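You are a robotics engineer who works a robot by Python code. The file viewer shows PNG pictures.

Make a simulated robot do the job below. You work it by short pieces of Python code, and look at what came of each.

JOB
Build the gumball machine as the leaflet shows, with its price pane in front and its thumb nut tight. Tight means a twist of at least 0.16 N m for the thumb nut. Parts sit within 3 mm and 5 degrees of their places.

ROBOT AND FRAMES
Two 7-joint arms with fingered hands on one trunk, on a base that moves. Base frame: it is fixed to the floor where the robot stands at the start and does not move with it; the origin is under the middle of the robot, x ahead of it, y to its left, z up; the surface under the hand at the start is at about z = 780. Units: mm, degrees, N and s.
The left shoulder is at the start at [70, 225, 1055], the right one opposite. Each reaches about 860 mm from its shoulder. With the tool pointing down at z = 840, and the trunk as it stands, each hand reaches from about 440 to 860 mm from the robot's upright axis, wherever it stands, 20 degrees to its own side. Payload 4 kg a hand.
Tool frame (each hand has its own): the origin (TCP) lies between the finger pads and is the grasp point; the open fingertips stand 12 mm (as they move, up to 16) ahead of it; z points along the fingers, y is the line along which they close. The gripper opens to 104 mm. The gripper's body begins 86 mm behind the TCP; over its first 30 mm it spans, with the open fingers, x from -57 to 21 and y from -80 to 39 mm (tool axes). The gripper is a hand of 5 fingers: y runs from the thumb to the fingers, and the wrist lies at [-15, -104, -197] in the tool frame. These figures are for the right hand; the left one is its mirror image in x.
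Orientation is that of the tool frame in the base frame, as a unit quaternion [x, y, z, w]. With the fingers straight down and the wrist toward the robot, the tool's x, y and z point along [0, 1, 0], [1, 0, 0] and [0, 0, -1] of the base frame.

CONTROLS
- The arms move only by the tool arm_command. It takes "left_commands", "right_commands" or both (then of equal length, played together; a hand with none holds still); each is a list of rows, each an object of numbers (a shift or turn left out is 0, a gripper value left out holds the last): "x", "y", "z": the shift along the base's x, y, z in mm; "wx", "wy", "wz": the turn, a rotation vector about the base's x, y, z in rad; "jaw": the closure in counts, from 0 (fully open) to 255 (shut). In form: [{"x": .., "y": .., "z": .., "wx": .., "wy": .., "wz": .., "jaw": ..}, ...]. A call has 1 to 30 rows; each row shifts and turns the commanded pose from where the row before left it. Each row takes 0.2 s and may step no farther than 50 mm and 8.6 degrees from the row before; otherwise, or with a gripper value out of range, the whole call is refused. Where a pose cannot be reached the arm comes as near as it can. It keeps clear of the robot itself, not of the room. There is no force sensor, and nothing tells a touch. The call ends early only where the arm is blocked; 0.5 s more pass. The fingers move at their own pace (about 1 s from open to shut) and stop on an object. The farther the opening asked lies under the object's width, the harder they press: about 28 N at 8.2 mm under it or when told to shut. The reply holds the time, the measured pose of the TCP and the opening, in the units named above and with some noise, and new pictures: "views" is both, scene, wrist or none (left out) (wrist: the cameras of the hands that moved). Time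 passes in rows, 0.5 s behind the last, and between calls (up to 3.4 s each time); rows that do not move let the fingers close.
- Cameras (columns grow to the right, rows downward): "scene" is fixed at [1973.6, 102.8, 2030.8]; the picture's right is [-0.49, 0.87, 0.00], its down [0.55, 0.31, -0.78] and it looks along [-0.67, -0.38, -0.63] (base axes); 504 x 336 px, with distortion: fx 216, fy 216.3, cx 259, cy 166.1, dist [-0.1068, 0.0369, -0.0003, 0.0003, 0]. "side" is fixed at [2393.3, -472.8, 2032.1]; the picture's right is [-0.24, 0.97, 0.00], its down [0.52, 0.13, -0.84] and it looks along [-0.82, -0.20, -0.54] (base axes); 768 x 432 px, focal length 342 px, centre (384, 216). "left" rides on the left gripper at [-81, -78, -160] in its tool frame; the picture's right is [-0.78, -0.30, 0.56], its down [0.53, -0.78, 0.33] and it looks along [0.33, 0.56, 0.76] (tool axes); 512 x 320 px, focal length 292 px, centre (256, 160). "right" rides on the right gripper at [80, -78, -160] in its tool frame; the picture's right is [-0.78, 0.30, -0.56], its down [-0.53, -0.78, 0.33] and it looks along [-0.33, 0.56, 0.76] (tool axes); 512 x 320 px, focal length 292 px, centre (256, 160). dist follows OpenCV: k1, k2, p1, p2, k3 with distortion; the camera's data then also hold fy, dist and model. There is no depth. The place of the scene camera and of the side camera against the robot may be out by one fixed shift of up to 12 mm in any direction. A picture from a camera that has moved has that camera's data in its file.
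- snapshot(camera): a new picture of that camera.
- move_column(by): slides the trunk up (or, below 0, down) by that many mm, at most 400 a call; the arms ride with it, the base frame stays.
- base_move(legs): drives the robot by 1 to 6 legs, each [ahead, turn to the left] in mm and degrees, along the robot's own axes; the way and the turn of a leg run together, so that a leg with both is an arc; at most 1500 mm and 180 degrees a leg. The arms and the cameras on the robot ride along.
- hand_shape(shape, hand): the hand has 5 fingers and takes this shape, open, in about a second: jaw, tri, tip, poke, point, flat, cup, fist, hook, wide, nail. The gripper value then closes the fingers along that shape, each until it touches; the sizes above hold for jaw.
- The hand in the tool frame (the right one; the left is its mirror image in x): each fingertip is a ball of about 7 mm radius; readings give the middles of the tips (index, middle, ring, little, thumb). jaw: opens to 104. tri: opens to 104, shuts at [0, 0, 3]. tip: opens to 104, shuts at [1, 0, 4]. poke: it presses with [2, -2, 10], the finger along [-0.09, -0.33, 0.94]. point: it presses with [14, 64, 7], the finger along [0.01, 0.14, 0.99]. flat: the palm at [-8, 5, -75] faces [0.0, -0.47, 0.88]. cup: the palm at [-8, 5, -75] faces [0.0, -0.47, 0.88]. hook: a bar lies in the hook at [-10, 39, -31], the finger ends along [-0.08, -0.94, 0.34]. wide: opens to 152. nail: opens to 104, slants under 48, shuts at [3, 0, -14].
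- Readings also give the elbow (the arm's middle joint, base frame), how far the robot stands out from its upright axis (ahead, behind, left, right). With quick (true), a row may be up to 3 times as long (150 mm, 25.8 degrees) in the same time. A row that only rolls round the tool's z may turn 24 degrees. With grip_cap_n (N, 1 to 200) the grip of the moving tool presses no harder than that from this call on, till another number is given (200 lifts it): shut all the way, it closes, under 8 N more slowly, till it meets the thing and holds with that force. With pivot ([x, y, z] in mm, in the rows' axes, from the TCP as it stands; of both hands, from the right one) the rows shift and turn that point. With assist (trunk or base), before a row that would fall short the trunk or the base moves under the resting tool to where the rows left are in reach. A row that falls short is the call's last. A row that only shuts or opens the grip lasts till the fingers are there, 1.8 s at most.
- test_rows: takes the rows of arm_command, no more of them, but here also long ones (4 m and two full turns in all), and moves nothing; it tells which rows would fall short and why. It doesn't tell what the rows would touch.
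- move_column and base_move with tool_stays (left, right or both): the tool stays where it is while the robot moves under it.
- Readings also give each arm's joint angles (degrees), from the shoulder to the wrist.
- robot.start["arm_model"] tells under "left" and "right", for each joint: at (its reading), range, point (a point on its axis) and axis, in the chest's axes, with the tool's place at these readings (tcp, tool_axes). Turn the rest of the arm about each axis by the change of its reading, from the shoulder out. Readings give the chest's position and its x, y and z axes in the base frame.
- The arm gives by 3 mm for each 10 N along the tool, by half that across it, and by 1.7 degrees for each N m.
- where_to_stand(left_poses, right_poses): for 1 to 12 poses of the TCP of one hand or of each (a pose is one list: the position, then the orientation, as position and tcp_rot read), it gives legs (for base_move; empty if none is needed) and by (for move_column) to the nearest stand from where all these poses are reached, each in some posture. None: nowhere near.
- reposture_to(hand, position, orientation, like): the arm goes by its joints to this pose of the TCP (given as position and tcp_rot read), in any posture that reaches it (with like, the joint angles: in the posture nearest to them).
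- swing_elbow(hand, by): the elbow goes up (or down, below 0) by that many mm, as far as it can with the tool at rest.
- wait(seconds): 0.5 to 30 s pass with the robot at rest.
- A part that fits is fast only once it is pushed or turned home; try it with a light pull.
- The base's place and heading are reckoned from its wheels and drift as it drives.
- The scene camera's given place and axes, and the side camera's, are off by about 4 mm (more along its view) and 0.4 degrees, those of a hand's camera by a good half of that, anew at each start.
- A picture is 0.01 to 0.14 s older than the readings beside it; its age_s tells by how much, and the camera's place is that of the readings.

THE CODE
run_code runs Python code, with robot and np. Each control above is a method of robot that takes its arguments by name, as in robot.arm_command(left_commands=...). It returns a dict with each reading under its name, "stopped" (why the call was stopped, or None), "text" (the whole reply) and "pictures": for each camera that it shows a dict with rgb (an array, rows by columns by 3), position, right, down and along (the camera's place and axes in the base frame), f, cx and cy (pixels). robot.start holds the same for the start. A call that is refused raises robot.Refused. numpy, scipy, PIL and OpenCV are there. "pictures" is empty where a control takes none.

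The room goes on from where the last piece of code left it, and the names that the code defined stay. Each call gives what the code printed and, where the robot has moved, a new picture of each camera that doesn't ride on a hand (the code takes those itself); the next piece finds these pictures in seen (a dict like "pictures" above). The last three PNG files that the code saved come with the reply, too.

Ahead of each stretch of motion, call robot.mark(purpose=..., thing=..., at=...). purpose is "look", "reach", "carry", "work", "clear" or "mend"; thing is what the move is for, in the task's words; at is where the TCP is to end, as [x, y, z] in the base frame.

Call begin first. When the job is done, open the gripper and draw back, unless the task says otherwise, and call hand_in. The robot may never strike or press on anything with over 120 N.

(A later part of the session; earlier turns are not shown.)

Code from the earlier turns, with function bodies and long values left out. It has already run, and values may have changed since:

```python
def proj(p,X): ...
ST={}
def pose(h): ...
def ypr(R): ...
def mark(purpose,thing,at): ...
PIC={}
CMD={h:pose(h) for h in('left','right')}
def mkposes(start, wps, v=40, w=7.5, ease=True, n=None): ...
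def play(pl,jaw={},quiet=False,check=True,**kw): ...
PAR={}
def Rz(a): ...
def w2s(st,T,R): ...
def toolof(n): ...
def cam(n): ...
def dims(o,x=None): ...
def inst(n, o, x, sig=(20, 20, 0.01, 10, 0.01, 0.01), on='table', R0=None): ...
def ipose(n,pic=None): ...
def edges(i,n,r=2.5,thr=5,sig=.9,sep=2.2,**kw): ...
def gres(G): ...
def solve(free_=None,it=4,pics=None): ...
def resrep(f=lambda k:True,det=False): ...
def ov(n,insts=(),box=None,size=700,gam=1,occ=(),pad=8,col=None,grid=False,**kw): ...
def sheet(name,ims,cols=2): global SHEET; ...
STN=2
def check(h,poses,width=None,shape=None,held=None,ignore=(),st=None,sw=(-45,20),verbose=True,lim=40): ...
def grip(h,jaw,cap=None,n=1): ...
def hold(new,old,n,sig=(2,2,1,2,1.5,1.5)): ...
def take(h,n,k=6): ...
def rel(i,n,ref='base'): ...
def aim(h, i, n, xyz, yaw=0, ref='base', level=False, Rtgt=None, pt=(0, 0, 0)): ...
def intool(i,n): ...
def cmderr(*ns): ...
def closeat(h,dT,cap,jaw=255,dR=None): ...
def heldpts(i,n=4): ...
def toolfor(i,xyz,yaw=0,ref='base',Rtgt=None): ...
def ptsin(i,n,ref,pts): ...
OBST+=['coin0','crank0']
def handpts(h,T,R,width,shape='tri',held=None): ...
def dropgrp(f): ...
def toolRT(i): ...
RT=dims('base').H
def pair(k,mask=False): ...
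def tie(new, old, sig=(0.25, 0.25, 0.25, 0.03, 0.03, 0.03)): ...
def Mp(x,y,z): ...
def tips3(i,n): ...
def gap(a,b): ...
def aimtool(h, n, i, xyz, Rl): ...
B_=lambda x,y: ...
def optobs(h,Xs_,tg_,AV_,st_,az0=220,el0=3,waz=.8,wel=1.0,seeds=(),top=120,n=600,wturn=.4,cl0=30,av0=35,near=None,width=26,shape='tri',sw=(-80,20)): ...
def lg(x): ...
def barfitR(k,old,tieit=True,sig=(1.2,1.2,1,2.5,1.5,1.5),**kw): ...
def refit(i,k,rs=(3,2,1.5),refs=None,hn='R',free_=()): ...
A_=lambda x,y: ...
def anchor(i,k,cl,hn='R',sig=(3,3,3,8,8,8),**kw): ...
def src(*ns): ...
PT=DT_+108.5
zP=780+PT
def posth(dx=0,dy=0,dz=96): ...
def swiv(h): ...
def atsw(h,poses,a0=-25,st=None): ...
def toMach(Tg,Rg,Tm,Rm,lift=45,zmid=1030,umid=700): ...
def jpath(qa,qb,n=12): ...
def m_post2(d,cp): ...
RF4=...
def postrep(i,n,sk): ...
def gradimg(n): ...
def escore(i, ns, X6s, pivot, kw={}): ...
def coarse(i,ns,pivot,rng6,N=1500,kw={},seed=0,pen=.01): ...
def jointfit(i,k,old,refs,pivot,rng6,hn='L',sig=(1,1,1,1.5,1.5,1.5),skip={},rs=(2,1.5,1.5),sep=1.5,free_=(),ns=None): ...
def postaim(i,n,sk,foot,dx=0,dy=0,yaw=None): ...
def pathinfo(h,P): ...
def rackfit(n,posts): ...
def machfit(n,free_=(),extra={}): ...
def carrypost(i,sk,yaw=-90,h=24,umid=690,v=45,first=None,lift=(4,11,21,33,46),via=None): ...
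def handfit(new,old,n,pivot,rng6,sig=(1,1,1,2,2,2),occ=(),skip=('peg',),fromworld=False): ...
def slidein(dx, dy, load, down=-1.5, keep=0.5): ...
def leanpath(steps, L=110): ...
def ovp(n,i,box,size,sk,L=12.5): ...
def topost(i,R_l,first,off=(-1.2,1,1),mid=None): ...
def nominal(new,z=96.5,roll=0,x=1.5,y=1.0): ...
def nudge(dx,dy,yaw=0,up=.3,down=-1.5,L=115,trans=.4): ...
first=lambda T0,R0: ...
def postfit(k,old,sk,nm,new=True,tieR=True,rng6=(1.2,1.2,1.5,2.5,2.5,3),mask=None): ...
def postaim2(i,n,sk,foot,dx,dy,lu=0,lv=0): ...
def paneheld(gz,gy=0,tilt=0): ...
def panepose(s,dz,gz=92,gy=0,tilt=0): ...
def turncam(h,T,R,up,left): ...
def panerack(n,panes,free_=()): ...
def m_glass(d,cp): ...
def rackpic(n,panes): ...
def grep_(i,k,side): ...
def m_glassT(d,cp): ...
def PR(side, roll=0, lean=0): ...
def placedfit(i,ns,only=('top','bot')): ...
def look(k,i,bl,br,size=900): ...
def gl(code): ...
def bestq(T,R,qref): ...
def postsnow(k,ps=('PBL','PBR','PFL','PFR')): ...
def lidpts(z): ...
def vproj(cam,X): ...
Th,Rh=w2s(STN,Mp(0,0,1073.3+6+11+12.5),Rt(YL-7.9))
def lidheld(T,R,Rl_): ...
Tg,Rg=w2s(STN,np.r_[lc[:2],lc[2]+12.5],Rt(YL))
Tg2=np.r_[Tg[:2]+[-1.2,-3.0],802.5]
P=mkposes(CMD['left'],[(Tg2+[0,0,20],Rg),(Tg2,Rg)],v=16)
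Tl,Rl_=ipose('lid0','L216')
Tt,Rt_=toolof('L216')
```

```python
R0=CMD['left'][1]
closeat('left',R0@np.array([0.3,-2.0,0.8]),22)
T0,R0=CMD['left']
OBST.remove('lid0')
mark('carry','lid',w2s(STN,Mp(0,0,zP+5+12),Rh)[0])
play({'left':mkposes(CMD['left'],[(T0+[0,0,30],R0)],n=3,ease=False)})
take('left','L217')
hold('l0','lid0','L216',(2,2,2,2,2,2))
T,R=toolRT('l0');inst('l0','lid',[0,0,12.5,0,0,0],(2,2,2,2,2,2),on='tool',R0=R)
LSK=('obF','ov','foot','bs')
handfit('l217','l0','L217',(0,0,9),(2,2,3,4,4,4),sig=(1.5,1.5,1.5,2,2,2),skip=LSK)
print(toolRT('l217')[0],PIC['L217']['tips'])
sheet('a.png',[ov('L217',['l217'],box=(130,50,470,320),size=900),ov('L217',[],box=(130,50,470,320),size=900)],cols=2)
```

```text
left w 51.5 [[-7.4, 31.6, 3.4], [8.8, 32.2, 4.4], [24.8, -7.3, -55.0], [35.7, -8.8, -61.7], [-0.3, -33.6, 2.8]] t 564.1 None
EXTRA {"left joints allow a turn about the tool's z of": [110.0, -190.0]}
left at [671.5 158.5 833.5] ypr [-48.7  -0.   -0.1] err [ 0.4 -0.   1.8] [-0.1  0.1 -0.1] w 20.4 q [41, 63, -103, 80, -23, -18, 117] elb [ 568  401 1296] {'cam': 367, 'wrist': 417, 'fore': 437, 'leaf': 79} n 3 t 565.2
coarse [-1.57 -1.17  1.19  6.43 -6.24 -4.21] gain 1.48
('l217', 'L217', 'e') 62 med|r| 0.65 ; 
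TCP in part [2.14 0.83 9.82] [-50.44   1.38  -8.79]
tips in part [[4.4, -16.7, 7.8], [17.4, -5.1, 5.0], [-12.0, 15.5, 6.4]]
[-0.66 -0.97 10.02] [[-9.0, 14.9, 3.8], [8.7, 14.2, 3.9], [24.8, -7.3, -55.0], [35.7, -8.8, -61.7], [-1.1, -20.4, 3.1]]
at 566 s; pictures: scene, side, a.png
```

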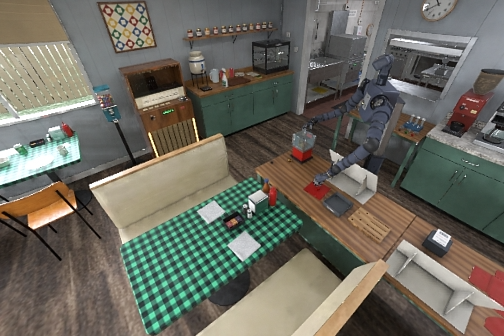

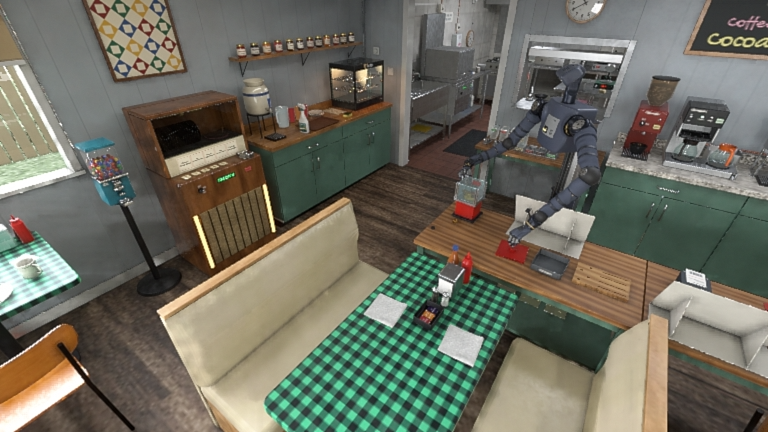

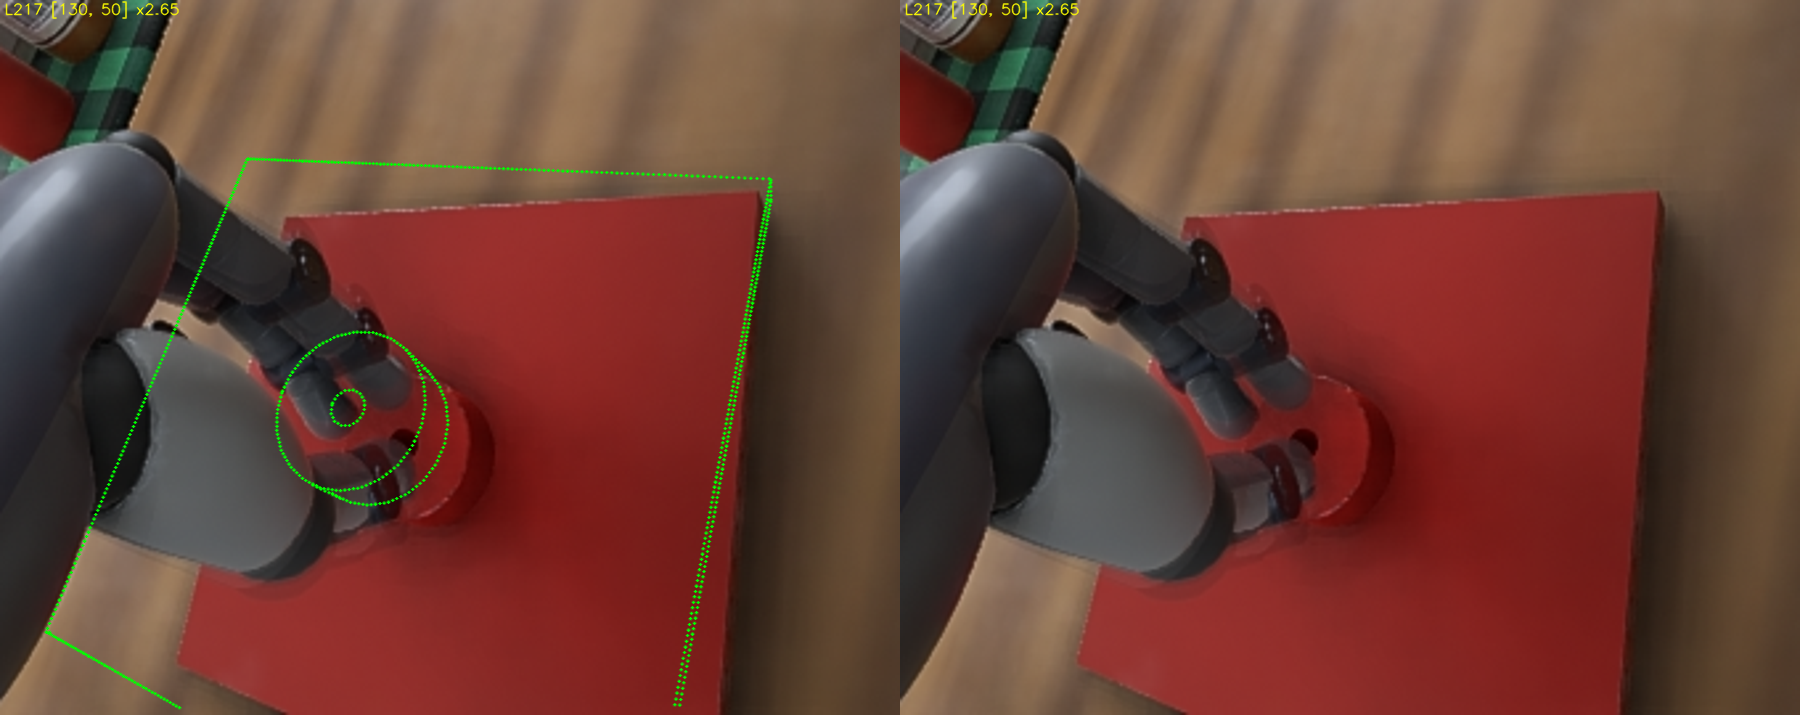

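```python
OBST.append('lid0');dropgrp(lambda k:k[0]=='l217')
for r_ in (4,3,2,1.5):
    edges('lid0','L217',r=r_,sep=1.5,skip=LSK+('boss','hole'));solve(['pic_L217'],it=2,pics=['L217'])
resrep(lambda k:k[1]=='L217',det=True);cmderr('L217');print(intool('lid0','L217'))
print(ST['left_gripper_width'],ST['left_fingertips'])
take('right','R217');tie('R217','R215')
sheet('a.png',[ov('L217',['lid0'],box=(130,50,470,320),size=900),ov('R217',['lid0'],box=(0,150,120,250),size=900)],cols=2)
```

```text
('lid0', 'L217', 'e') {'otF': (-0.01, 135), 'otB': (0.19, 10), 'otR': (0.0, 109), 'otL': (-0.01, 37)}

L217 seen-cmd [ 3.17 -1.11  3.52] [-0.04 -0.05 -0.26] reads [ 0.4 -0.   1.8] [1.3 0.6 2.7]
(array([ 0.68, -2.55, 43.7 ]), array([-54.68,   0.06,   0.01]))
20.4 [[-9.0, 14.9, 3.8], [8.7, 14.2, 3.9], [24.8, -7.3, -55.0], [35.7, -8.8, -61.7], [-1.1, -20.4, 3.1]]
at 566 s; pictures: a.png
```

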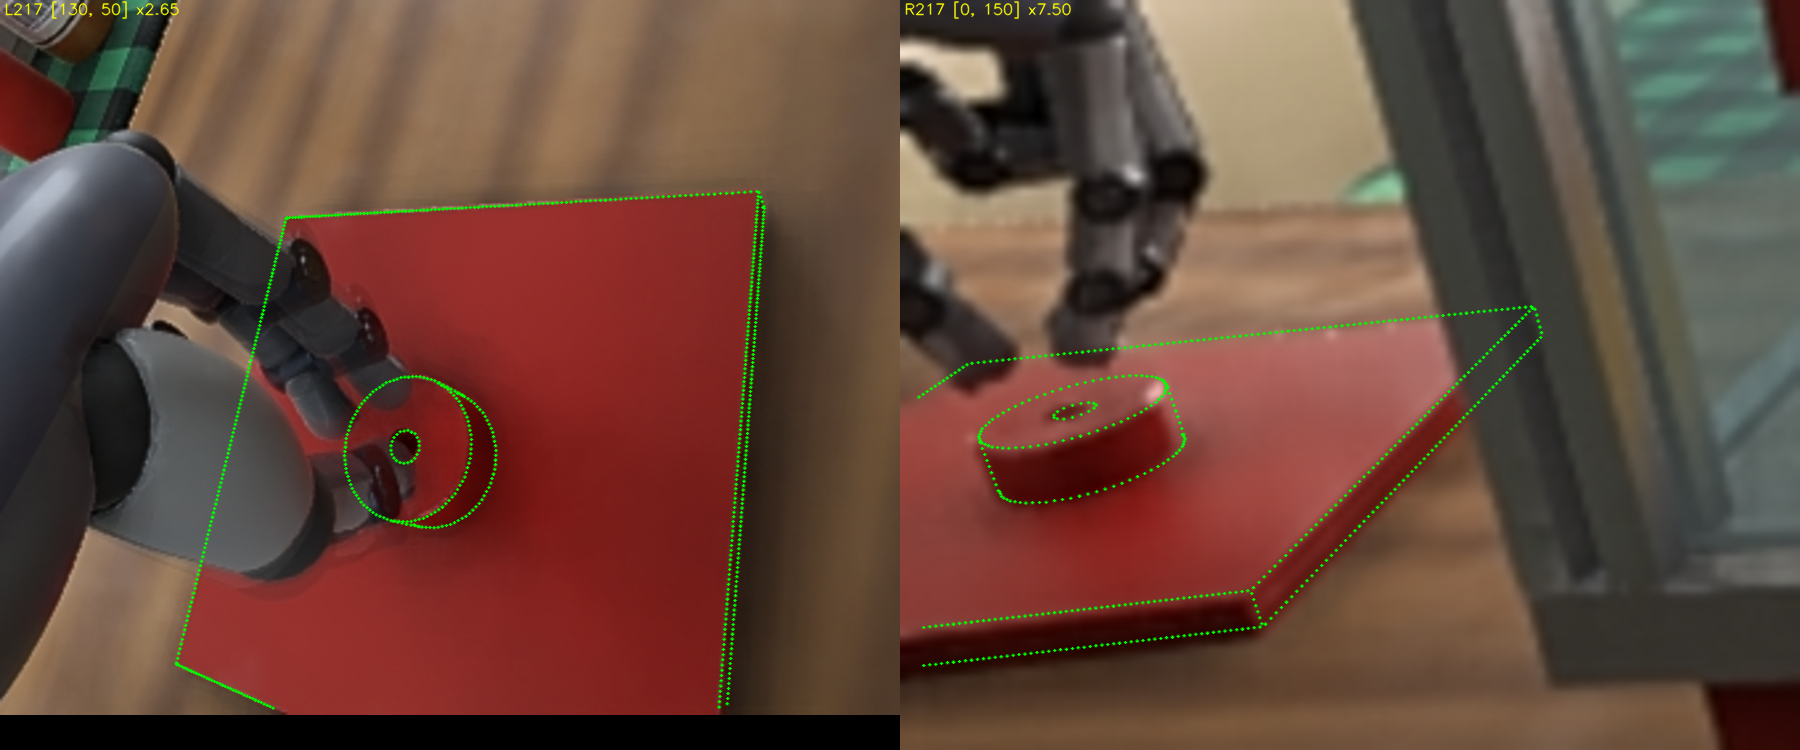

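```python
mark('mend','lid',T0+[0,0,1.3])
P=[CMD['left']]*2+[(T0+[0,0,24],R0)]+mkposes((T0+[0,0,24],R0),[(T0+[0,0,1.3],R0)],n=3)
play({'left':P},{'left':[118]*len(P)})
take('left','L218')
for r_ in (4,3,2,1.5):
    edges('lid0','L218',r=r_,sep=1.5,skip=LSK);solve(['pic_L218'],it=2,pics=['L218'])
cmderr('L218');print(intool('lid0','L218'));Tl,Rl_=ipose('lid0','L218');Tt,Rt_=toolof('L218');print('lid in tool',Rt_.T@(Tl-Tt));tips3('lid0','L218')
r=grip('left',255,22)
if ST['left_gripper_width']>42: r=grip('left',255,22,n=3)
take('left','L219')
for r_ in (4,3,2,1.5):
    edges('lid0','L219',r=r_,sep=1.5,skip=LSK);solve(['pic_L219'],it=2,pics=['L219'])
cmderr('L219');print(intool('lid0','L219'));tips3('lid0','L219')
sheet('a.png',[ov('L219',['lid0'],box=(130,50,470,320),size=900),ov('L219',[],box=(200,140,340,270),size=900)],cols=2)
```

```text
EXTRA {"left joints allow a turn about the tool's z of": [10.0, -160.0]}
left at [673.  159.4 803.5] ypr [-48.8  -0.   -0.1] err [1.8 0.9 0.5] [-0.1  0.1 -0.2] w 55.0 q [34, 58, -96, 72, -30, -16, 122] elb [ 561  392 1270] {'cam': 369, 'wrist': 418, 'fore': 438, 'leaf': 74} n 6 t 568.1
L218 seen-cmd [ 4.16 -0.06  1.94] [-0.12 -0.04 -0.31] reads [1.8 0.9 0.5] [1.4 1.9 1.3]
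(array([ 1.77, -1.61, 13.42]), array([-54.73,   0.11,  -0.05]))
lid in tool [-0.51 -2.36 13.42]
tips in part [[14.6, -34.9, 9.9], [29.9, -25.2, 9.1], [-19.1, 27.5, 9.9]]
left w 33.6 [[-9.0, 22.6, 4.3], [9.3, 23.3, 4.4], [24.8, -7.3, -55.0], [35.7, -8.8, -61.7], [-0.5, -27.1, 3.6]] t 569.1 None {}
L219 seen-cmd [3.57 0.22 2.28] [-0.02 -0.04 -0.25] reads [1.3 1.2 0.7] [1.  2.3 1.5]
(array([ 1.22, -1.27, 13.76]), array([-54.67,   0.04,   0.01]))
tips in part [[6.9, -24.9, 9.5], [22.3, -14.9, 9.4], [-14.9, 20.5, 10.1]]
at 569 s; pictures: scene, side, a.png
```

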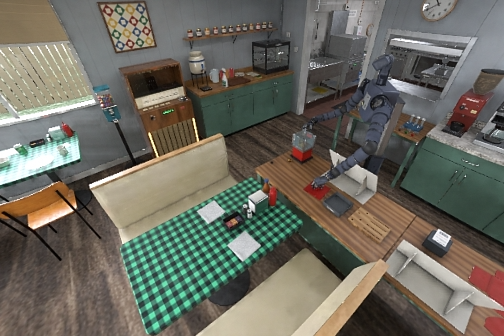

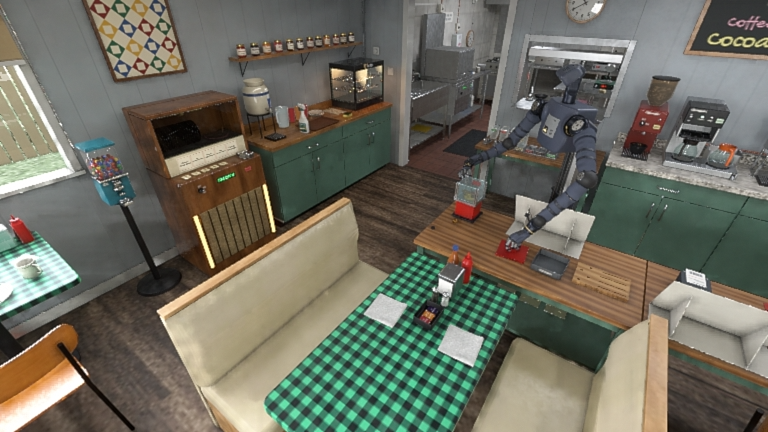

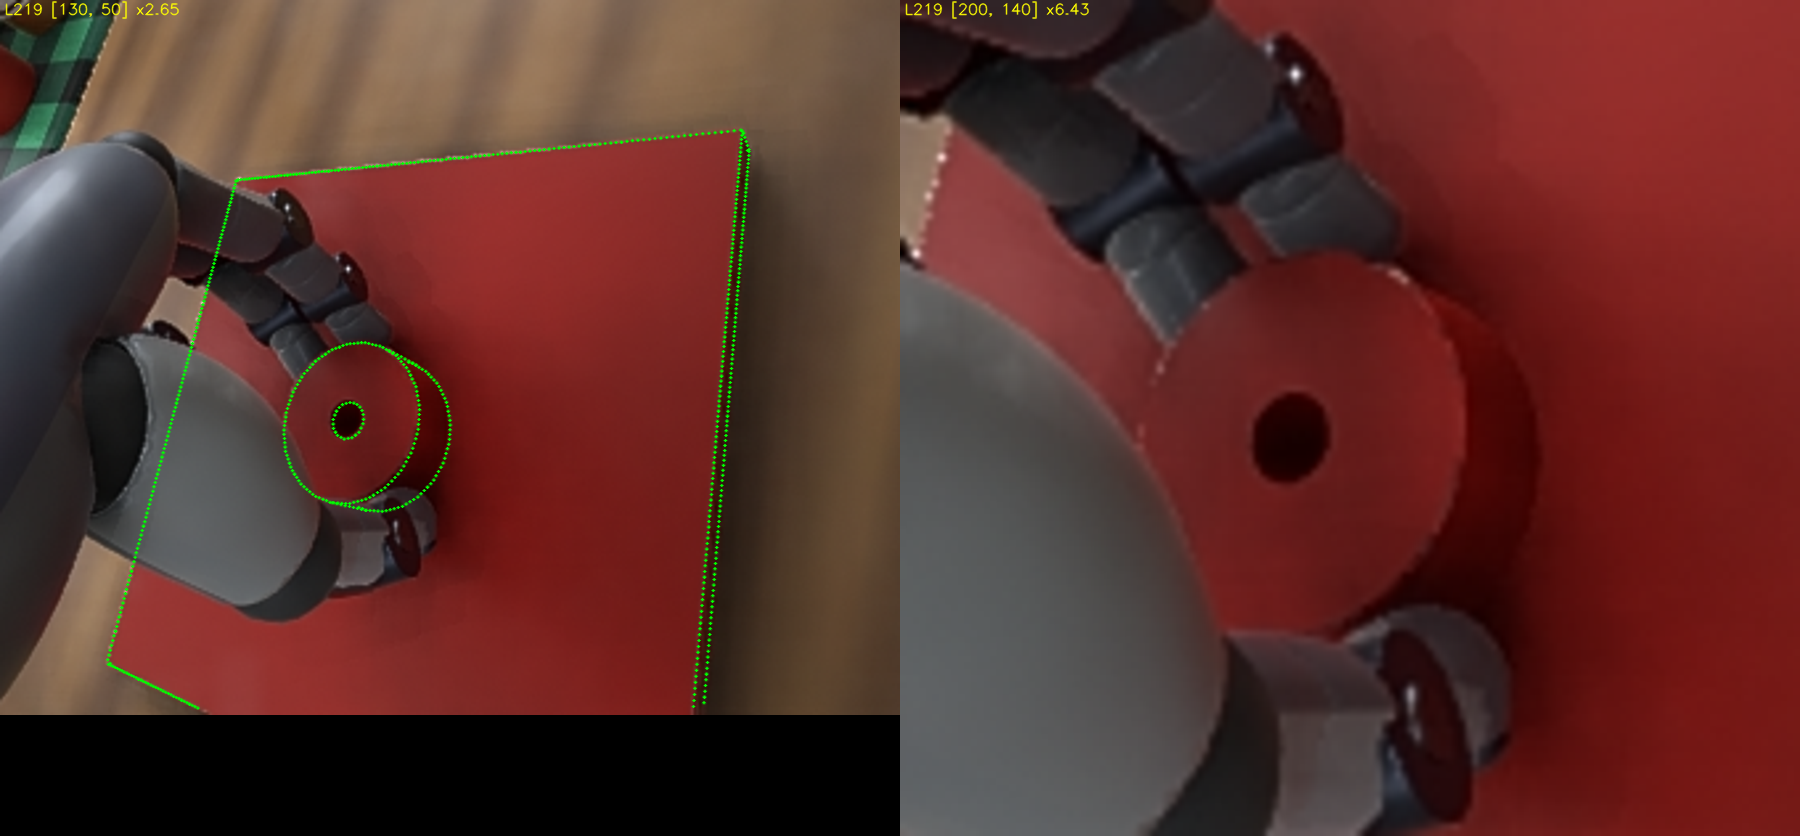

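```python
T0,R0=CMD['left'];OBST.remove('lid0')
mark('carry','lid',w2s(STN,Mp(0,0,zP+5+13),Rh)[0])
play({'left':mkposes(CMD['left'],[(T0+[0,0,30],R0)],n=4)})
take('left','L220');take('right','R220');tie('R220','R215')
hold('l0','lid0','L219',(2,2,2,2,2,2))
handfit('l220','l0','L220',(0,0,9),(2,2,3,4,4,4),sig=(1.5,1.5,1.5,2,2,2),skip=LSK)
print(toolRT('l220')[0],PIC['L220']['tips'])
sheet('a.png',[ov('L220',['l220'],box=(130,50,470,320),size=900),ov('R220',[],box=(0,150,120,250),size=900)],cols=2)
```

```text
EXTRA {"left joints allow a turn about the tool's z of": [110.0, -190.0]}
left at [672.6 159.  835.3] ypr [-48.5  -0.    0. ] err [1.4 0.5 2.3] [0.  0.  0.1] w 28.4 q [40, 63, -101, 80, -22, -18, 116] elb [ 570  402 1298] {'cam': 368, 'wrist': 417, 'fore': 437, 'leaf': 81} n 4 t 570.3
coarse [ 0.92 -0.06  0.4   0.03  1.16 -2.2 ] gain 1.51
('l220', 'L220', 'e') 387 med|r| 0.19 ; 
TCP in part [ 0.06 -1.27 14.16] [-52.68  -0.4    0.5 ]
tips in part [[5.5, -24.0, 9.5], [21.2, -13.0, 9.9], [-14.3, 17.7, 11.2]]
[ 0.6  -0.95 14.18] [[-9.5, 21.4, 4.4], [9.7, 22.2, 4.2], [24.9, -6.7, -62.8], [36.5, -6.2, -67.4], [0.1, -23.8, 3.1]]
at 570 s; pictures: scene, side, a.png
```

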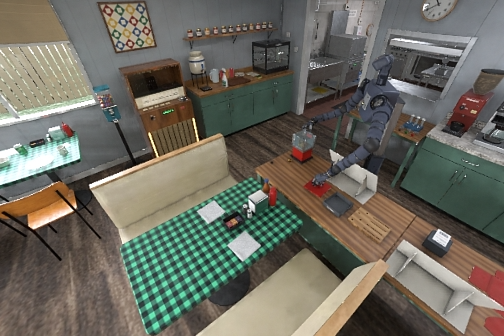

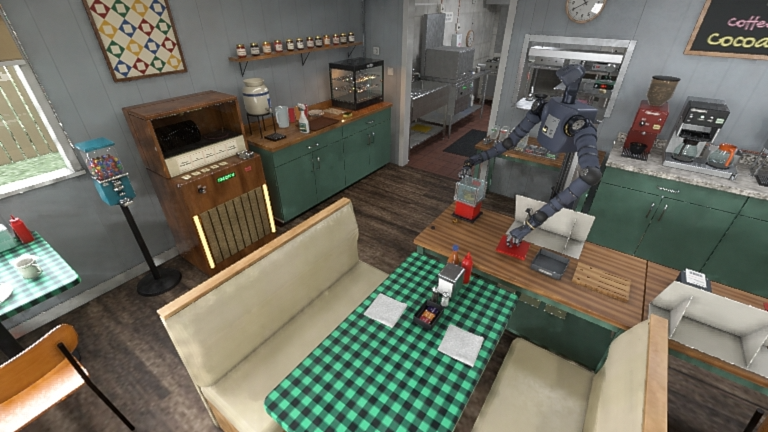

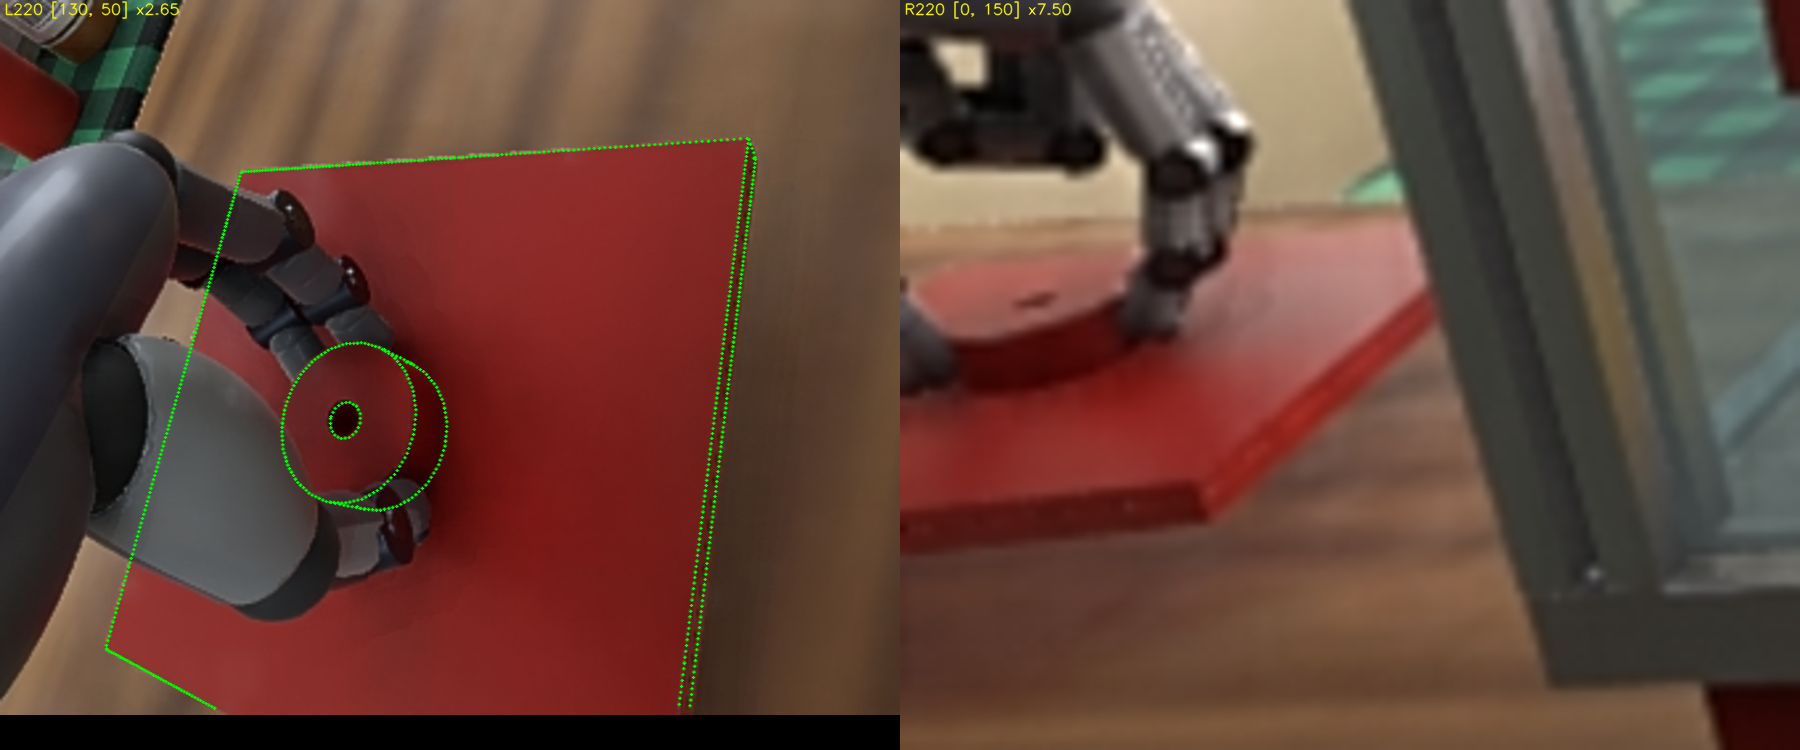

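```python
Th,Rh=toolfor('l220',(0,0,RT+10+8),0);Th=Th-[1.5,1.2,0];print(Th,ypr(Rh))
P=mkposes(CMD['left'],[((668,130,930),R0),((640,50,1060),Rh),((560,-80,1122),Rh),(Th+[22,30,9],Rh),(Th,Rh)],v=48)
o=pathinfo('left',P);check('left',P,width=30,shape='tri',held=heldpts('l220',6))
print(min(gap(handpts('left',*p,30,held=heldpts('l220',8)),handpts('right',*pose('right'),40)) for p in P[-4:]+[(Th+[0,0,-60],Rh)]))
play({'left':P})
pair(221);tie('R221','R215')
sheet('a.png',[ov('L221',['l220'],box=(0,0,512,320),size=900),ov('R221',[],box=(0,0,320,200),size=900)],cols=2)
```

```text
[ 448.07 -221.45 1105.5 ] [-54.84  -0.4    0.5 ]
end q [  88.   19. -109.   97.   46.  -65.   88.] min margin 21 max q2 74 elb [ 564.  113. 1408.] leaf 75 n 14
check 14 {'arm-leaf': (-3, 0, ''), 'held-base': (14, 12, ''), 'hand-base': (26, 13, 11)}
38.38132191068449
EXTRA {"left joints allow a turn about the tool's z of": [50.0, -130.0]}
left at [ 445.6 -223.3 1107.4] ypr [-54.8  -0.8   0.4] err [-2.5 -1.9  1.9] [0.3 0.3 0.1] w 28.3 q [86, 19, -107, 97, 46, -66, 87] elb [ 562  115 1404] {'cam': 195, 'wrist': 92, 'fore': 183, 'leaf': 264} n 14 t 573.5
at 573 s; pictures: scene, side, a.png
```

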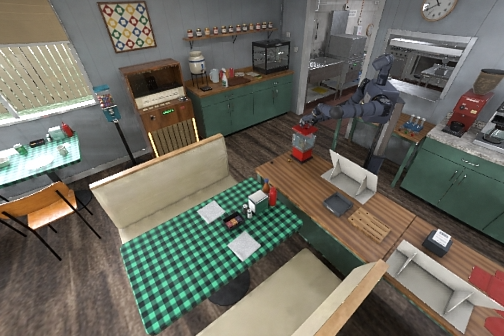

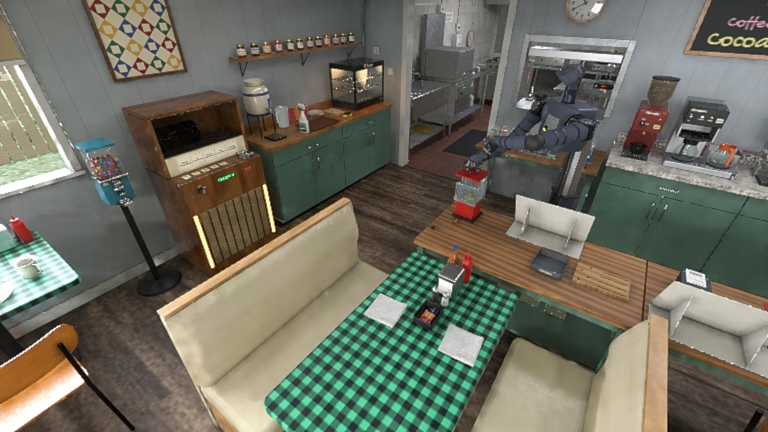

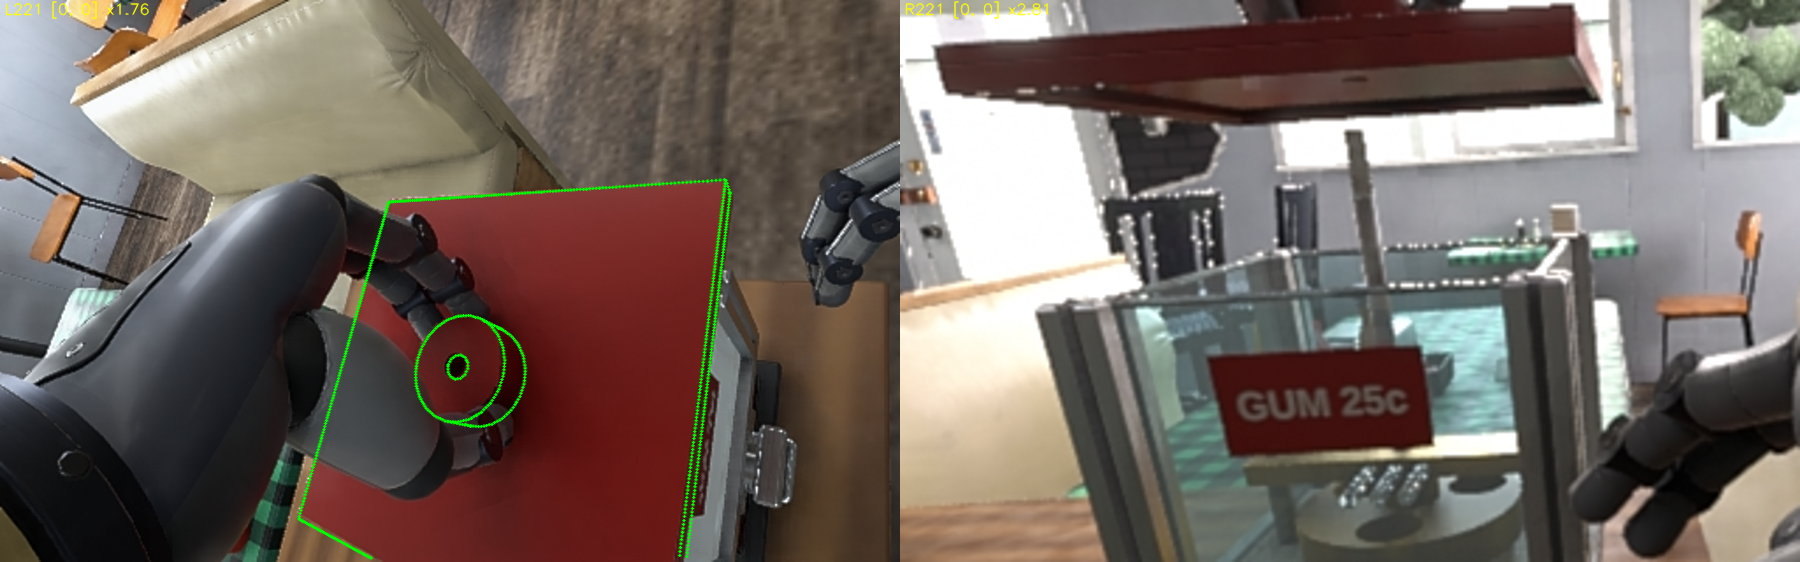

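```python
RF5={**RF4,'base':dict(skip=())}
def lidfit(i,k,old,free_=(),rng6=(1.5,1.5,2,2,2,3),rsk=('boss','hole','foot','bs')):
    ns=['L%d'%k,'R%d'%k];T,R=toolRT(old);dropgrp(lambda q:q[0]==i);inst(i,'lid',[*T,0,0,0],(1.5,1.5,2,2,2,2),on='@L%d'%k,R0=R);occ=[i]+list(OBST)
    PP=['pic_'+n for n in ns]
    for r_ in (4,2.5,2):
        edges(i,ns[0],r=r_,sep=1.5,skip=LSK);solve(['p_'+i],it=2,pics=ns[:1])
    for r_ in (4,2.5,2,1.5,1.5):
        edges(i,ns[0],r=min(r_,2),sep=1.5,skip=LSK);edges(i,ns[1],r=r_,sep=1.5,skip=rsk,occ=['PFL','PFR'] if 0 else ())
        for n in ns:
            for j,kw in (RF5 if n[0]=='L' else RF4).items(): edges(j,n,r=min(r_,2 if n[0]=='R' else 4),occ=[q for q in occ if q!=j],**kw)
        solve(['p_'+i,*PP,*free_],it=2,pics=ns)
    resrep(lambda q:q[1] in ns);cmderr(*ns);print('rel',*[a.round(2) for a in rel(i,ns[0])],'TCP in part',*[a.round(2) for a in intool(i,ns[0])])
    print('hole at underside (z over rod top)',ptsin(i,ns[0],'base',[(0,0,-5)])[0]-[0,0,RT],'skirt corners over post tops',(ptsin(i,ns[0],'base',[(x,y,-10) for x,y in((-80,-80),(-80,80),(80,80),(80,-80))])[:,2]-PT).round(1))
lidfit('l221',221,'l220');resrep(lambda k:k[0]=='l221',det=True)
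sheet('a.png',[ov('L221',['l221','deckM','base','PFR'],box=(340,80,500,320),size=600),ov('R221',['l221','base'],box=(0,0,270,120),size=1200),ov('R221',[],box=(130,10,200,70),size=600),ov('R221',[],box=(0,0,270,120),size=1200,gam=.6)],cols=2)
```

```text
('l221', 'L221', 'e') 392 med|r| 0.17 ; ('l221', 'R221', 'e') 333 med|r| 0.25 ; ('base', 'L221', 'e') 6 med|r| 0.17 ; ('PFR', 'L221', 'e') 112 med|r| 0.13 ; ('base', 'R221', 'e') 87 med|r| 0.66 ; ('deckM', 'R221', 'e') 103 med|r| 0.23 ; ('barM', 'R221', 'e') 137 med|r| 0.20 ; ('wheelM', 'R221', 'e') 63 med|r| 0.43 ; ('PBL', 'R221', 'e') 132 med|r| 0.39 ; ('PBR', 'R221', 'e') 54 med|r| 0.61 ; ('PFR', 'R221', 'e') 253 med|r| 0.42 ; ('PFL', 'R221', 'e') 547 med|r| 0.17 ; ('PFL', 'L221', 'e') 1 med|r| 1.26 ; 
L221 seen-cmd [-1.55 -2.24  0.76] [0.23 0.2  0.15] reads [-2.5 -1.9  1.9] [-1.5 -1.8  2.8]
R221 seen-cmd [-0.3  -1.54 -1.24] [0.05 0.42 0.1 ] reads [-0.1 -1.1 -0.3] [-1.6 -1.  -1.3]
rel [ -2.61  -3.6  312.09] [-0.76  0.9  -0.05] TCP in part [-0.45 -1.24 14.04] [-51.77  -0.19   1.2 ]
hole at underside (z over rod top) [-2.68 -3.6  13.88] skirt corners over post tops [56.9 56.7 54.2 54.4]
('l221', 'L221', 'e') {'otF': (0.04, 150), 'otB': (-0.21, 15), 'otR': (0.09, 124), 'otL': (-0.09, 47), 'boss': (0.4, 30), 'hole': (-0.05, 26)}
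('l221', 'R221', 'e') {'otF': (-0.15, 129), 'otR': (0.25, 14), 'obF': (1.24, 18), 'obB': (-0.06, 85), 'obR': (-0.14, 11), 'obL': (-0.56, 67), 'ovFR': (-0.62, 7), 'ovBR': (0.4, 2)}
at 573 s; pictures: none, as the robot has not moved
```

```python
hp=ipose('l221','R221');print(proj(cam('R221'),np.array([hp[0]+hp[1]@[0,0,-z] for z in (4,5,6,10)])).round(1)) if 'cam' in globals() and callable(cam) else None
sheet('a.png',[ov('R221',['l221','base'],box=(0,0,270,120),size=900),ov('R221',[],box=(0,0,270,120),size=900,gam=.6),ov('L221',['l221','deckM','base','PFR'],box=(300,80,500,320),size=900),ov('R221',[],box=(130,10,200,70),size=900,grid=True,gam=.7)],cols=2)
```

```text
[[161.   27.7]
 [161.2  28.8]
 [161.4  30. ]
 [162.1  34.5]]
at 573 s; pictures: a.png
```

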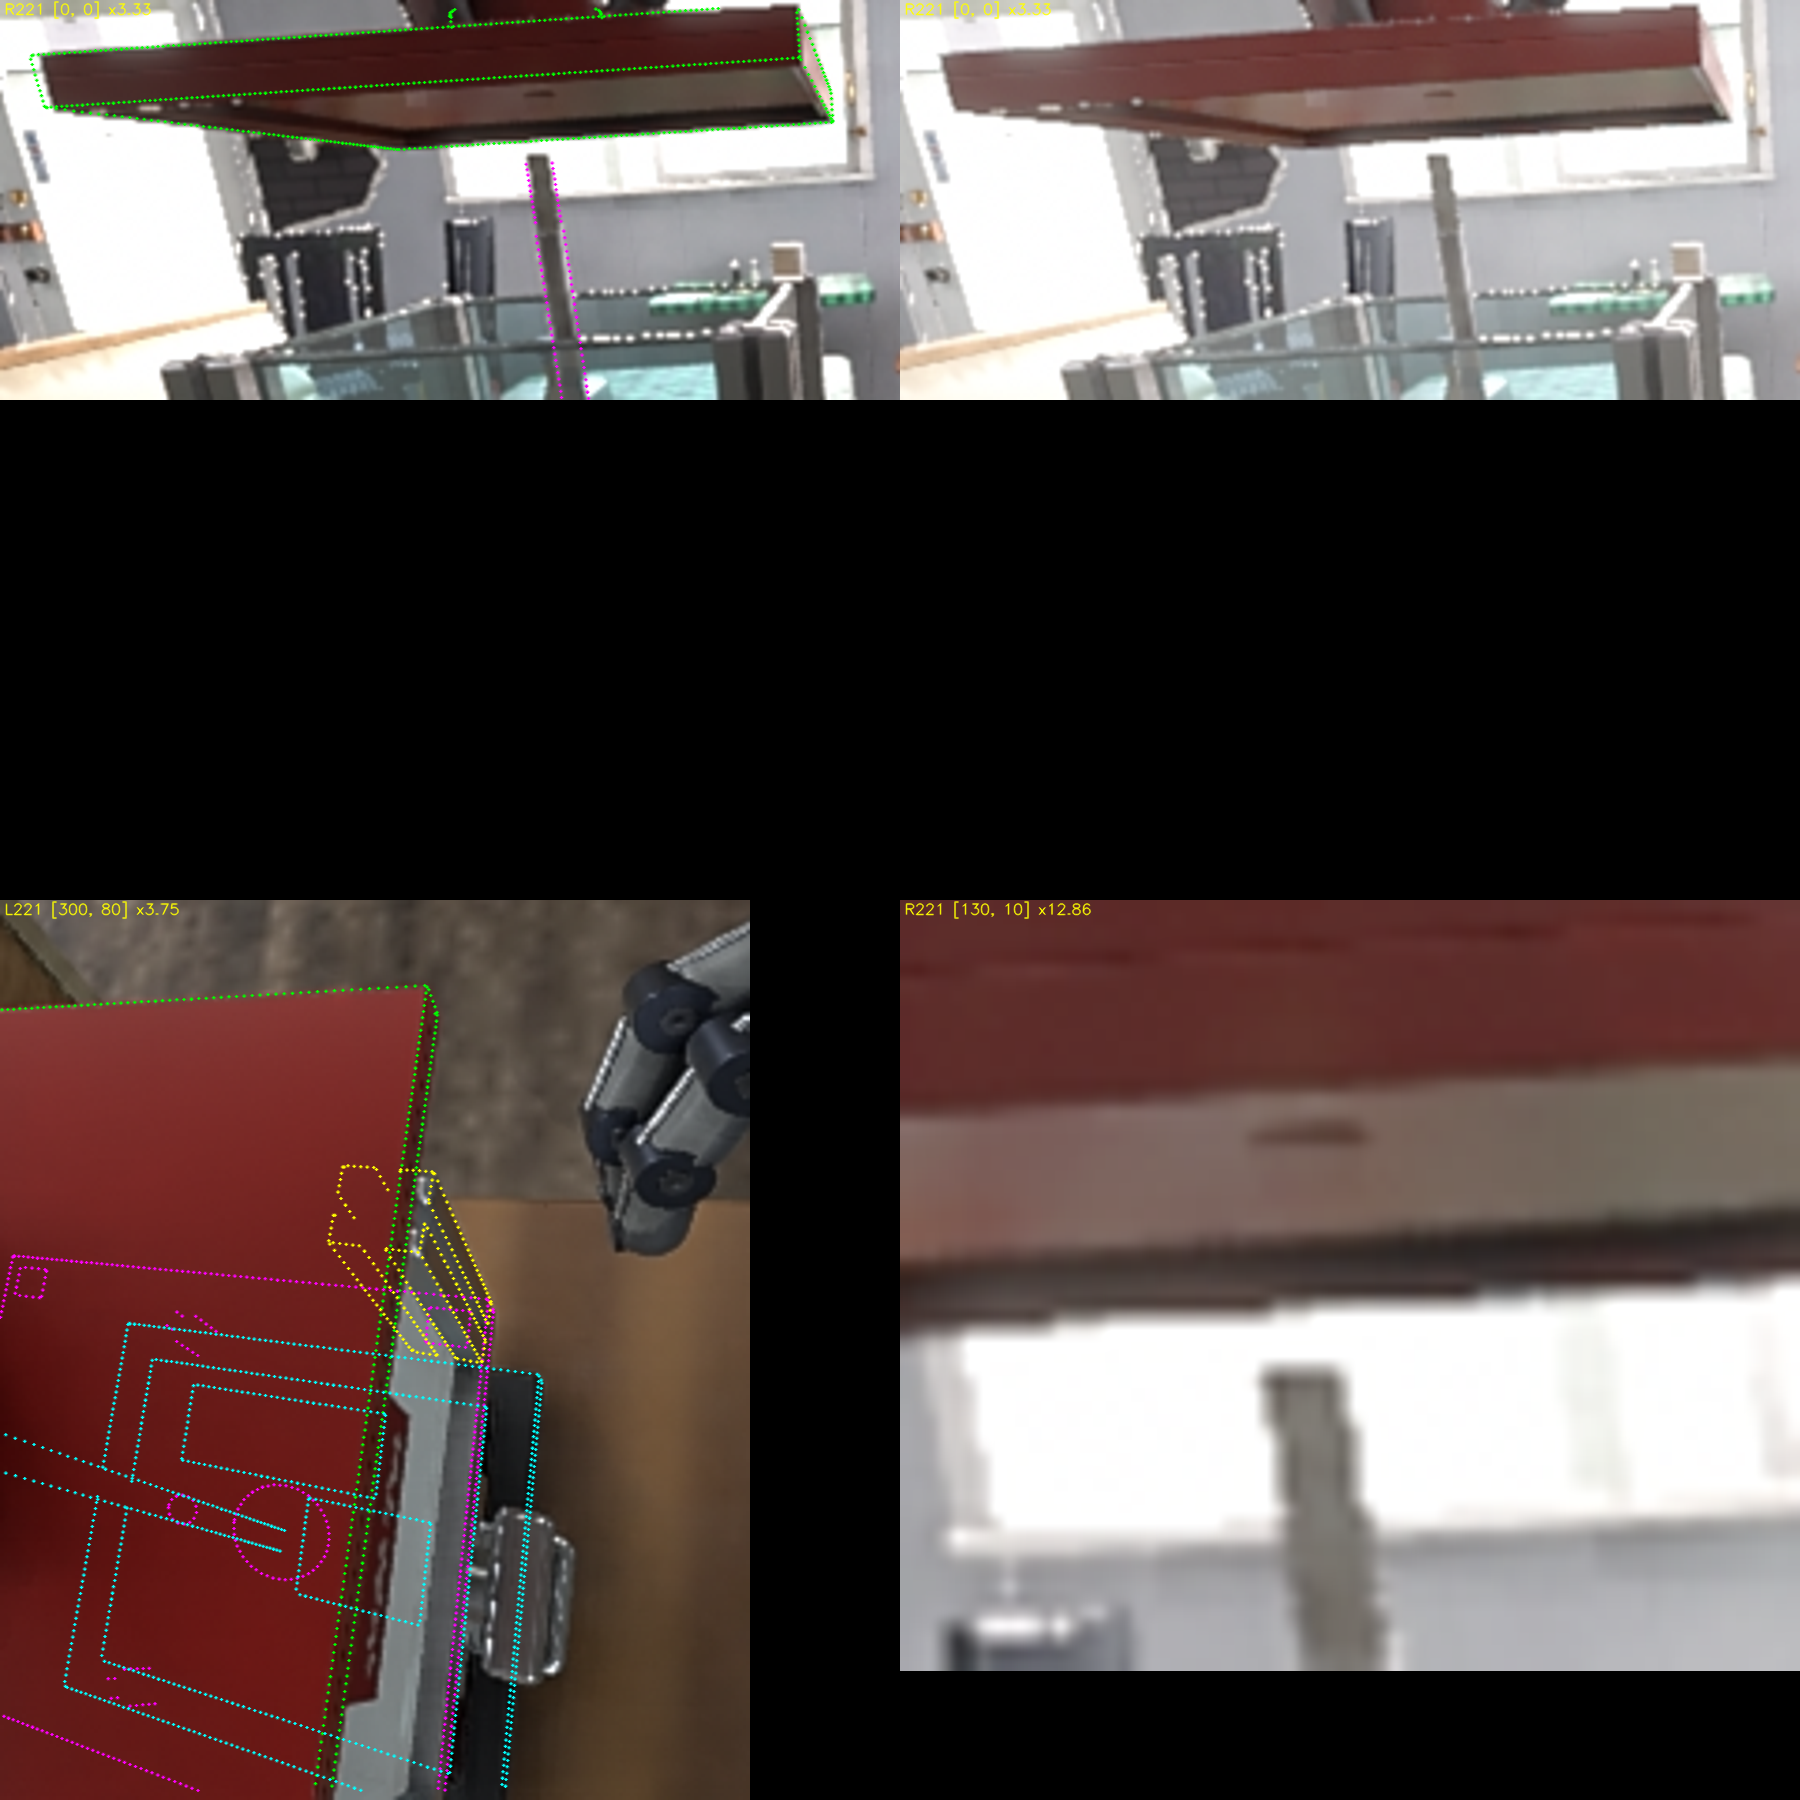

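```python
A=aim('left','l221','L221',(0,0.2,RT+2.5),level=True,Rtgt=Rz(-0.2),pt=(0,0,-4));print(A[0]-CMD['left'][0],ypr(A[1]))
play({'left':mkposes(CMD['left'],[A],n=3)})
pair(222);tie('R222','R221')
lidfit('l222',222,'l221');hp=ipose('l222','R222');print(proj(cam('R222'),np.array([hp[0]+hp[1]@[0,0,-4],Mp(0,0,780.04+RT)])).round(1))
sheet('a.png',[ov('R222',['l222','base'],box=(0,0,270,200),size=900),ov('R222',[],box=(135,20,190,65),size=900,gam=.7)],cols=2)
```

```text
[  2.53   3.7  -12.36] [-54.28   0.11   1.24]
EXTRA {"left joints allow a turn about the tool's z of": [50.0, -130.0]}
left at [ 450.9 -217.8 1094. ] ypr [-54.2   0.1   1. ] err [ 0.3 -0.1  0.9] [-0.1  0.2  0.1] w 28.3 q [85, 19, -108, 97, 43, -66, 89] elb [ 565  113 1395] {'cam': 181, 'wrist': 80, 'fore': 172, 'leaf': 251} n 3 t 574.5
('l222', 'L222', 'e') 396 med|r| 0.17 ; ('l222', 'R222', 'e') 302 med|r| 0.23 ; ('base', 'L222', 'e') 6 med|r| 0.80 ; ('PFR', 'L222', 'e') 155 med|r| 0.18 ; ('base', 'R222', 'e') 89 med|r| 0.50 ; ('deckM', 'R222', 'e') 108 med|r| 0.24 ; ('barM', 'R222', 'e') 139 med|r| 0.24 ; ('wheelM', 'R222', 'e') 65 med|r| 0.44 ; ('PBL', 'R222', 'e') 131 med|r| 0.38 ; ('PBR', 'R222', 'e') 62 med|r| 0.59 ; ('PFR', 'R222', 'e') 245 med|r| 0.41 ; ('PFL', 'R222', 'e') 547 med|r| 0.18 ; 
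L222 seen-cmd [ 1.79 -0.95 -0.54] [-0.09  0.14  0.05] reads [ 0.3 -0.1  0.9] [ 2.7  0.5 -0.2]
R222 seen-cmd [-0.59 -1.88 -1.35] [0.07 0.43 0.11] reads [-0.4 -1.6 -0.4] [-1.3 -0.5 -1.2]
rel [  3.15   1.35 298.5 ] [ 0.29 -0.03 -0.1 ] TCP in part [-0.33 -0.99 13.98] [-52.36   0.01   1.11]
hole at underside (z over rod top) [3.15 1.34 0.29] skirt corners over post tops [42.  41.8 41.9 42.1]
[[159.9  43.6]
 [160.4  44.9]]
at 575 s; pictures: scene, side, a.png
```

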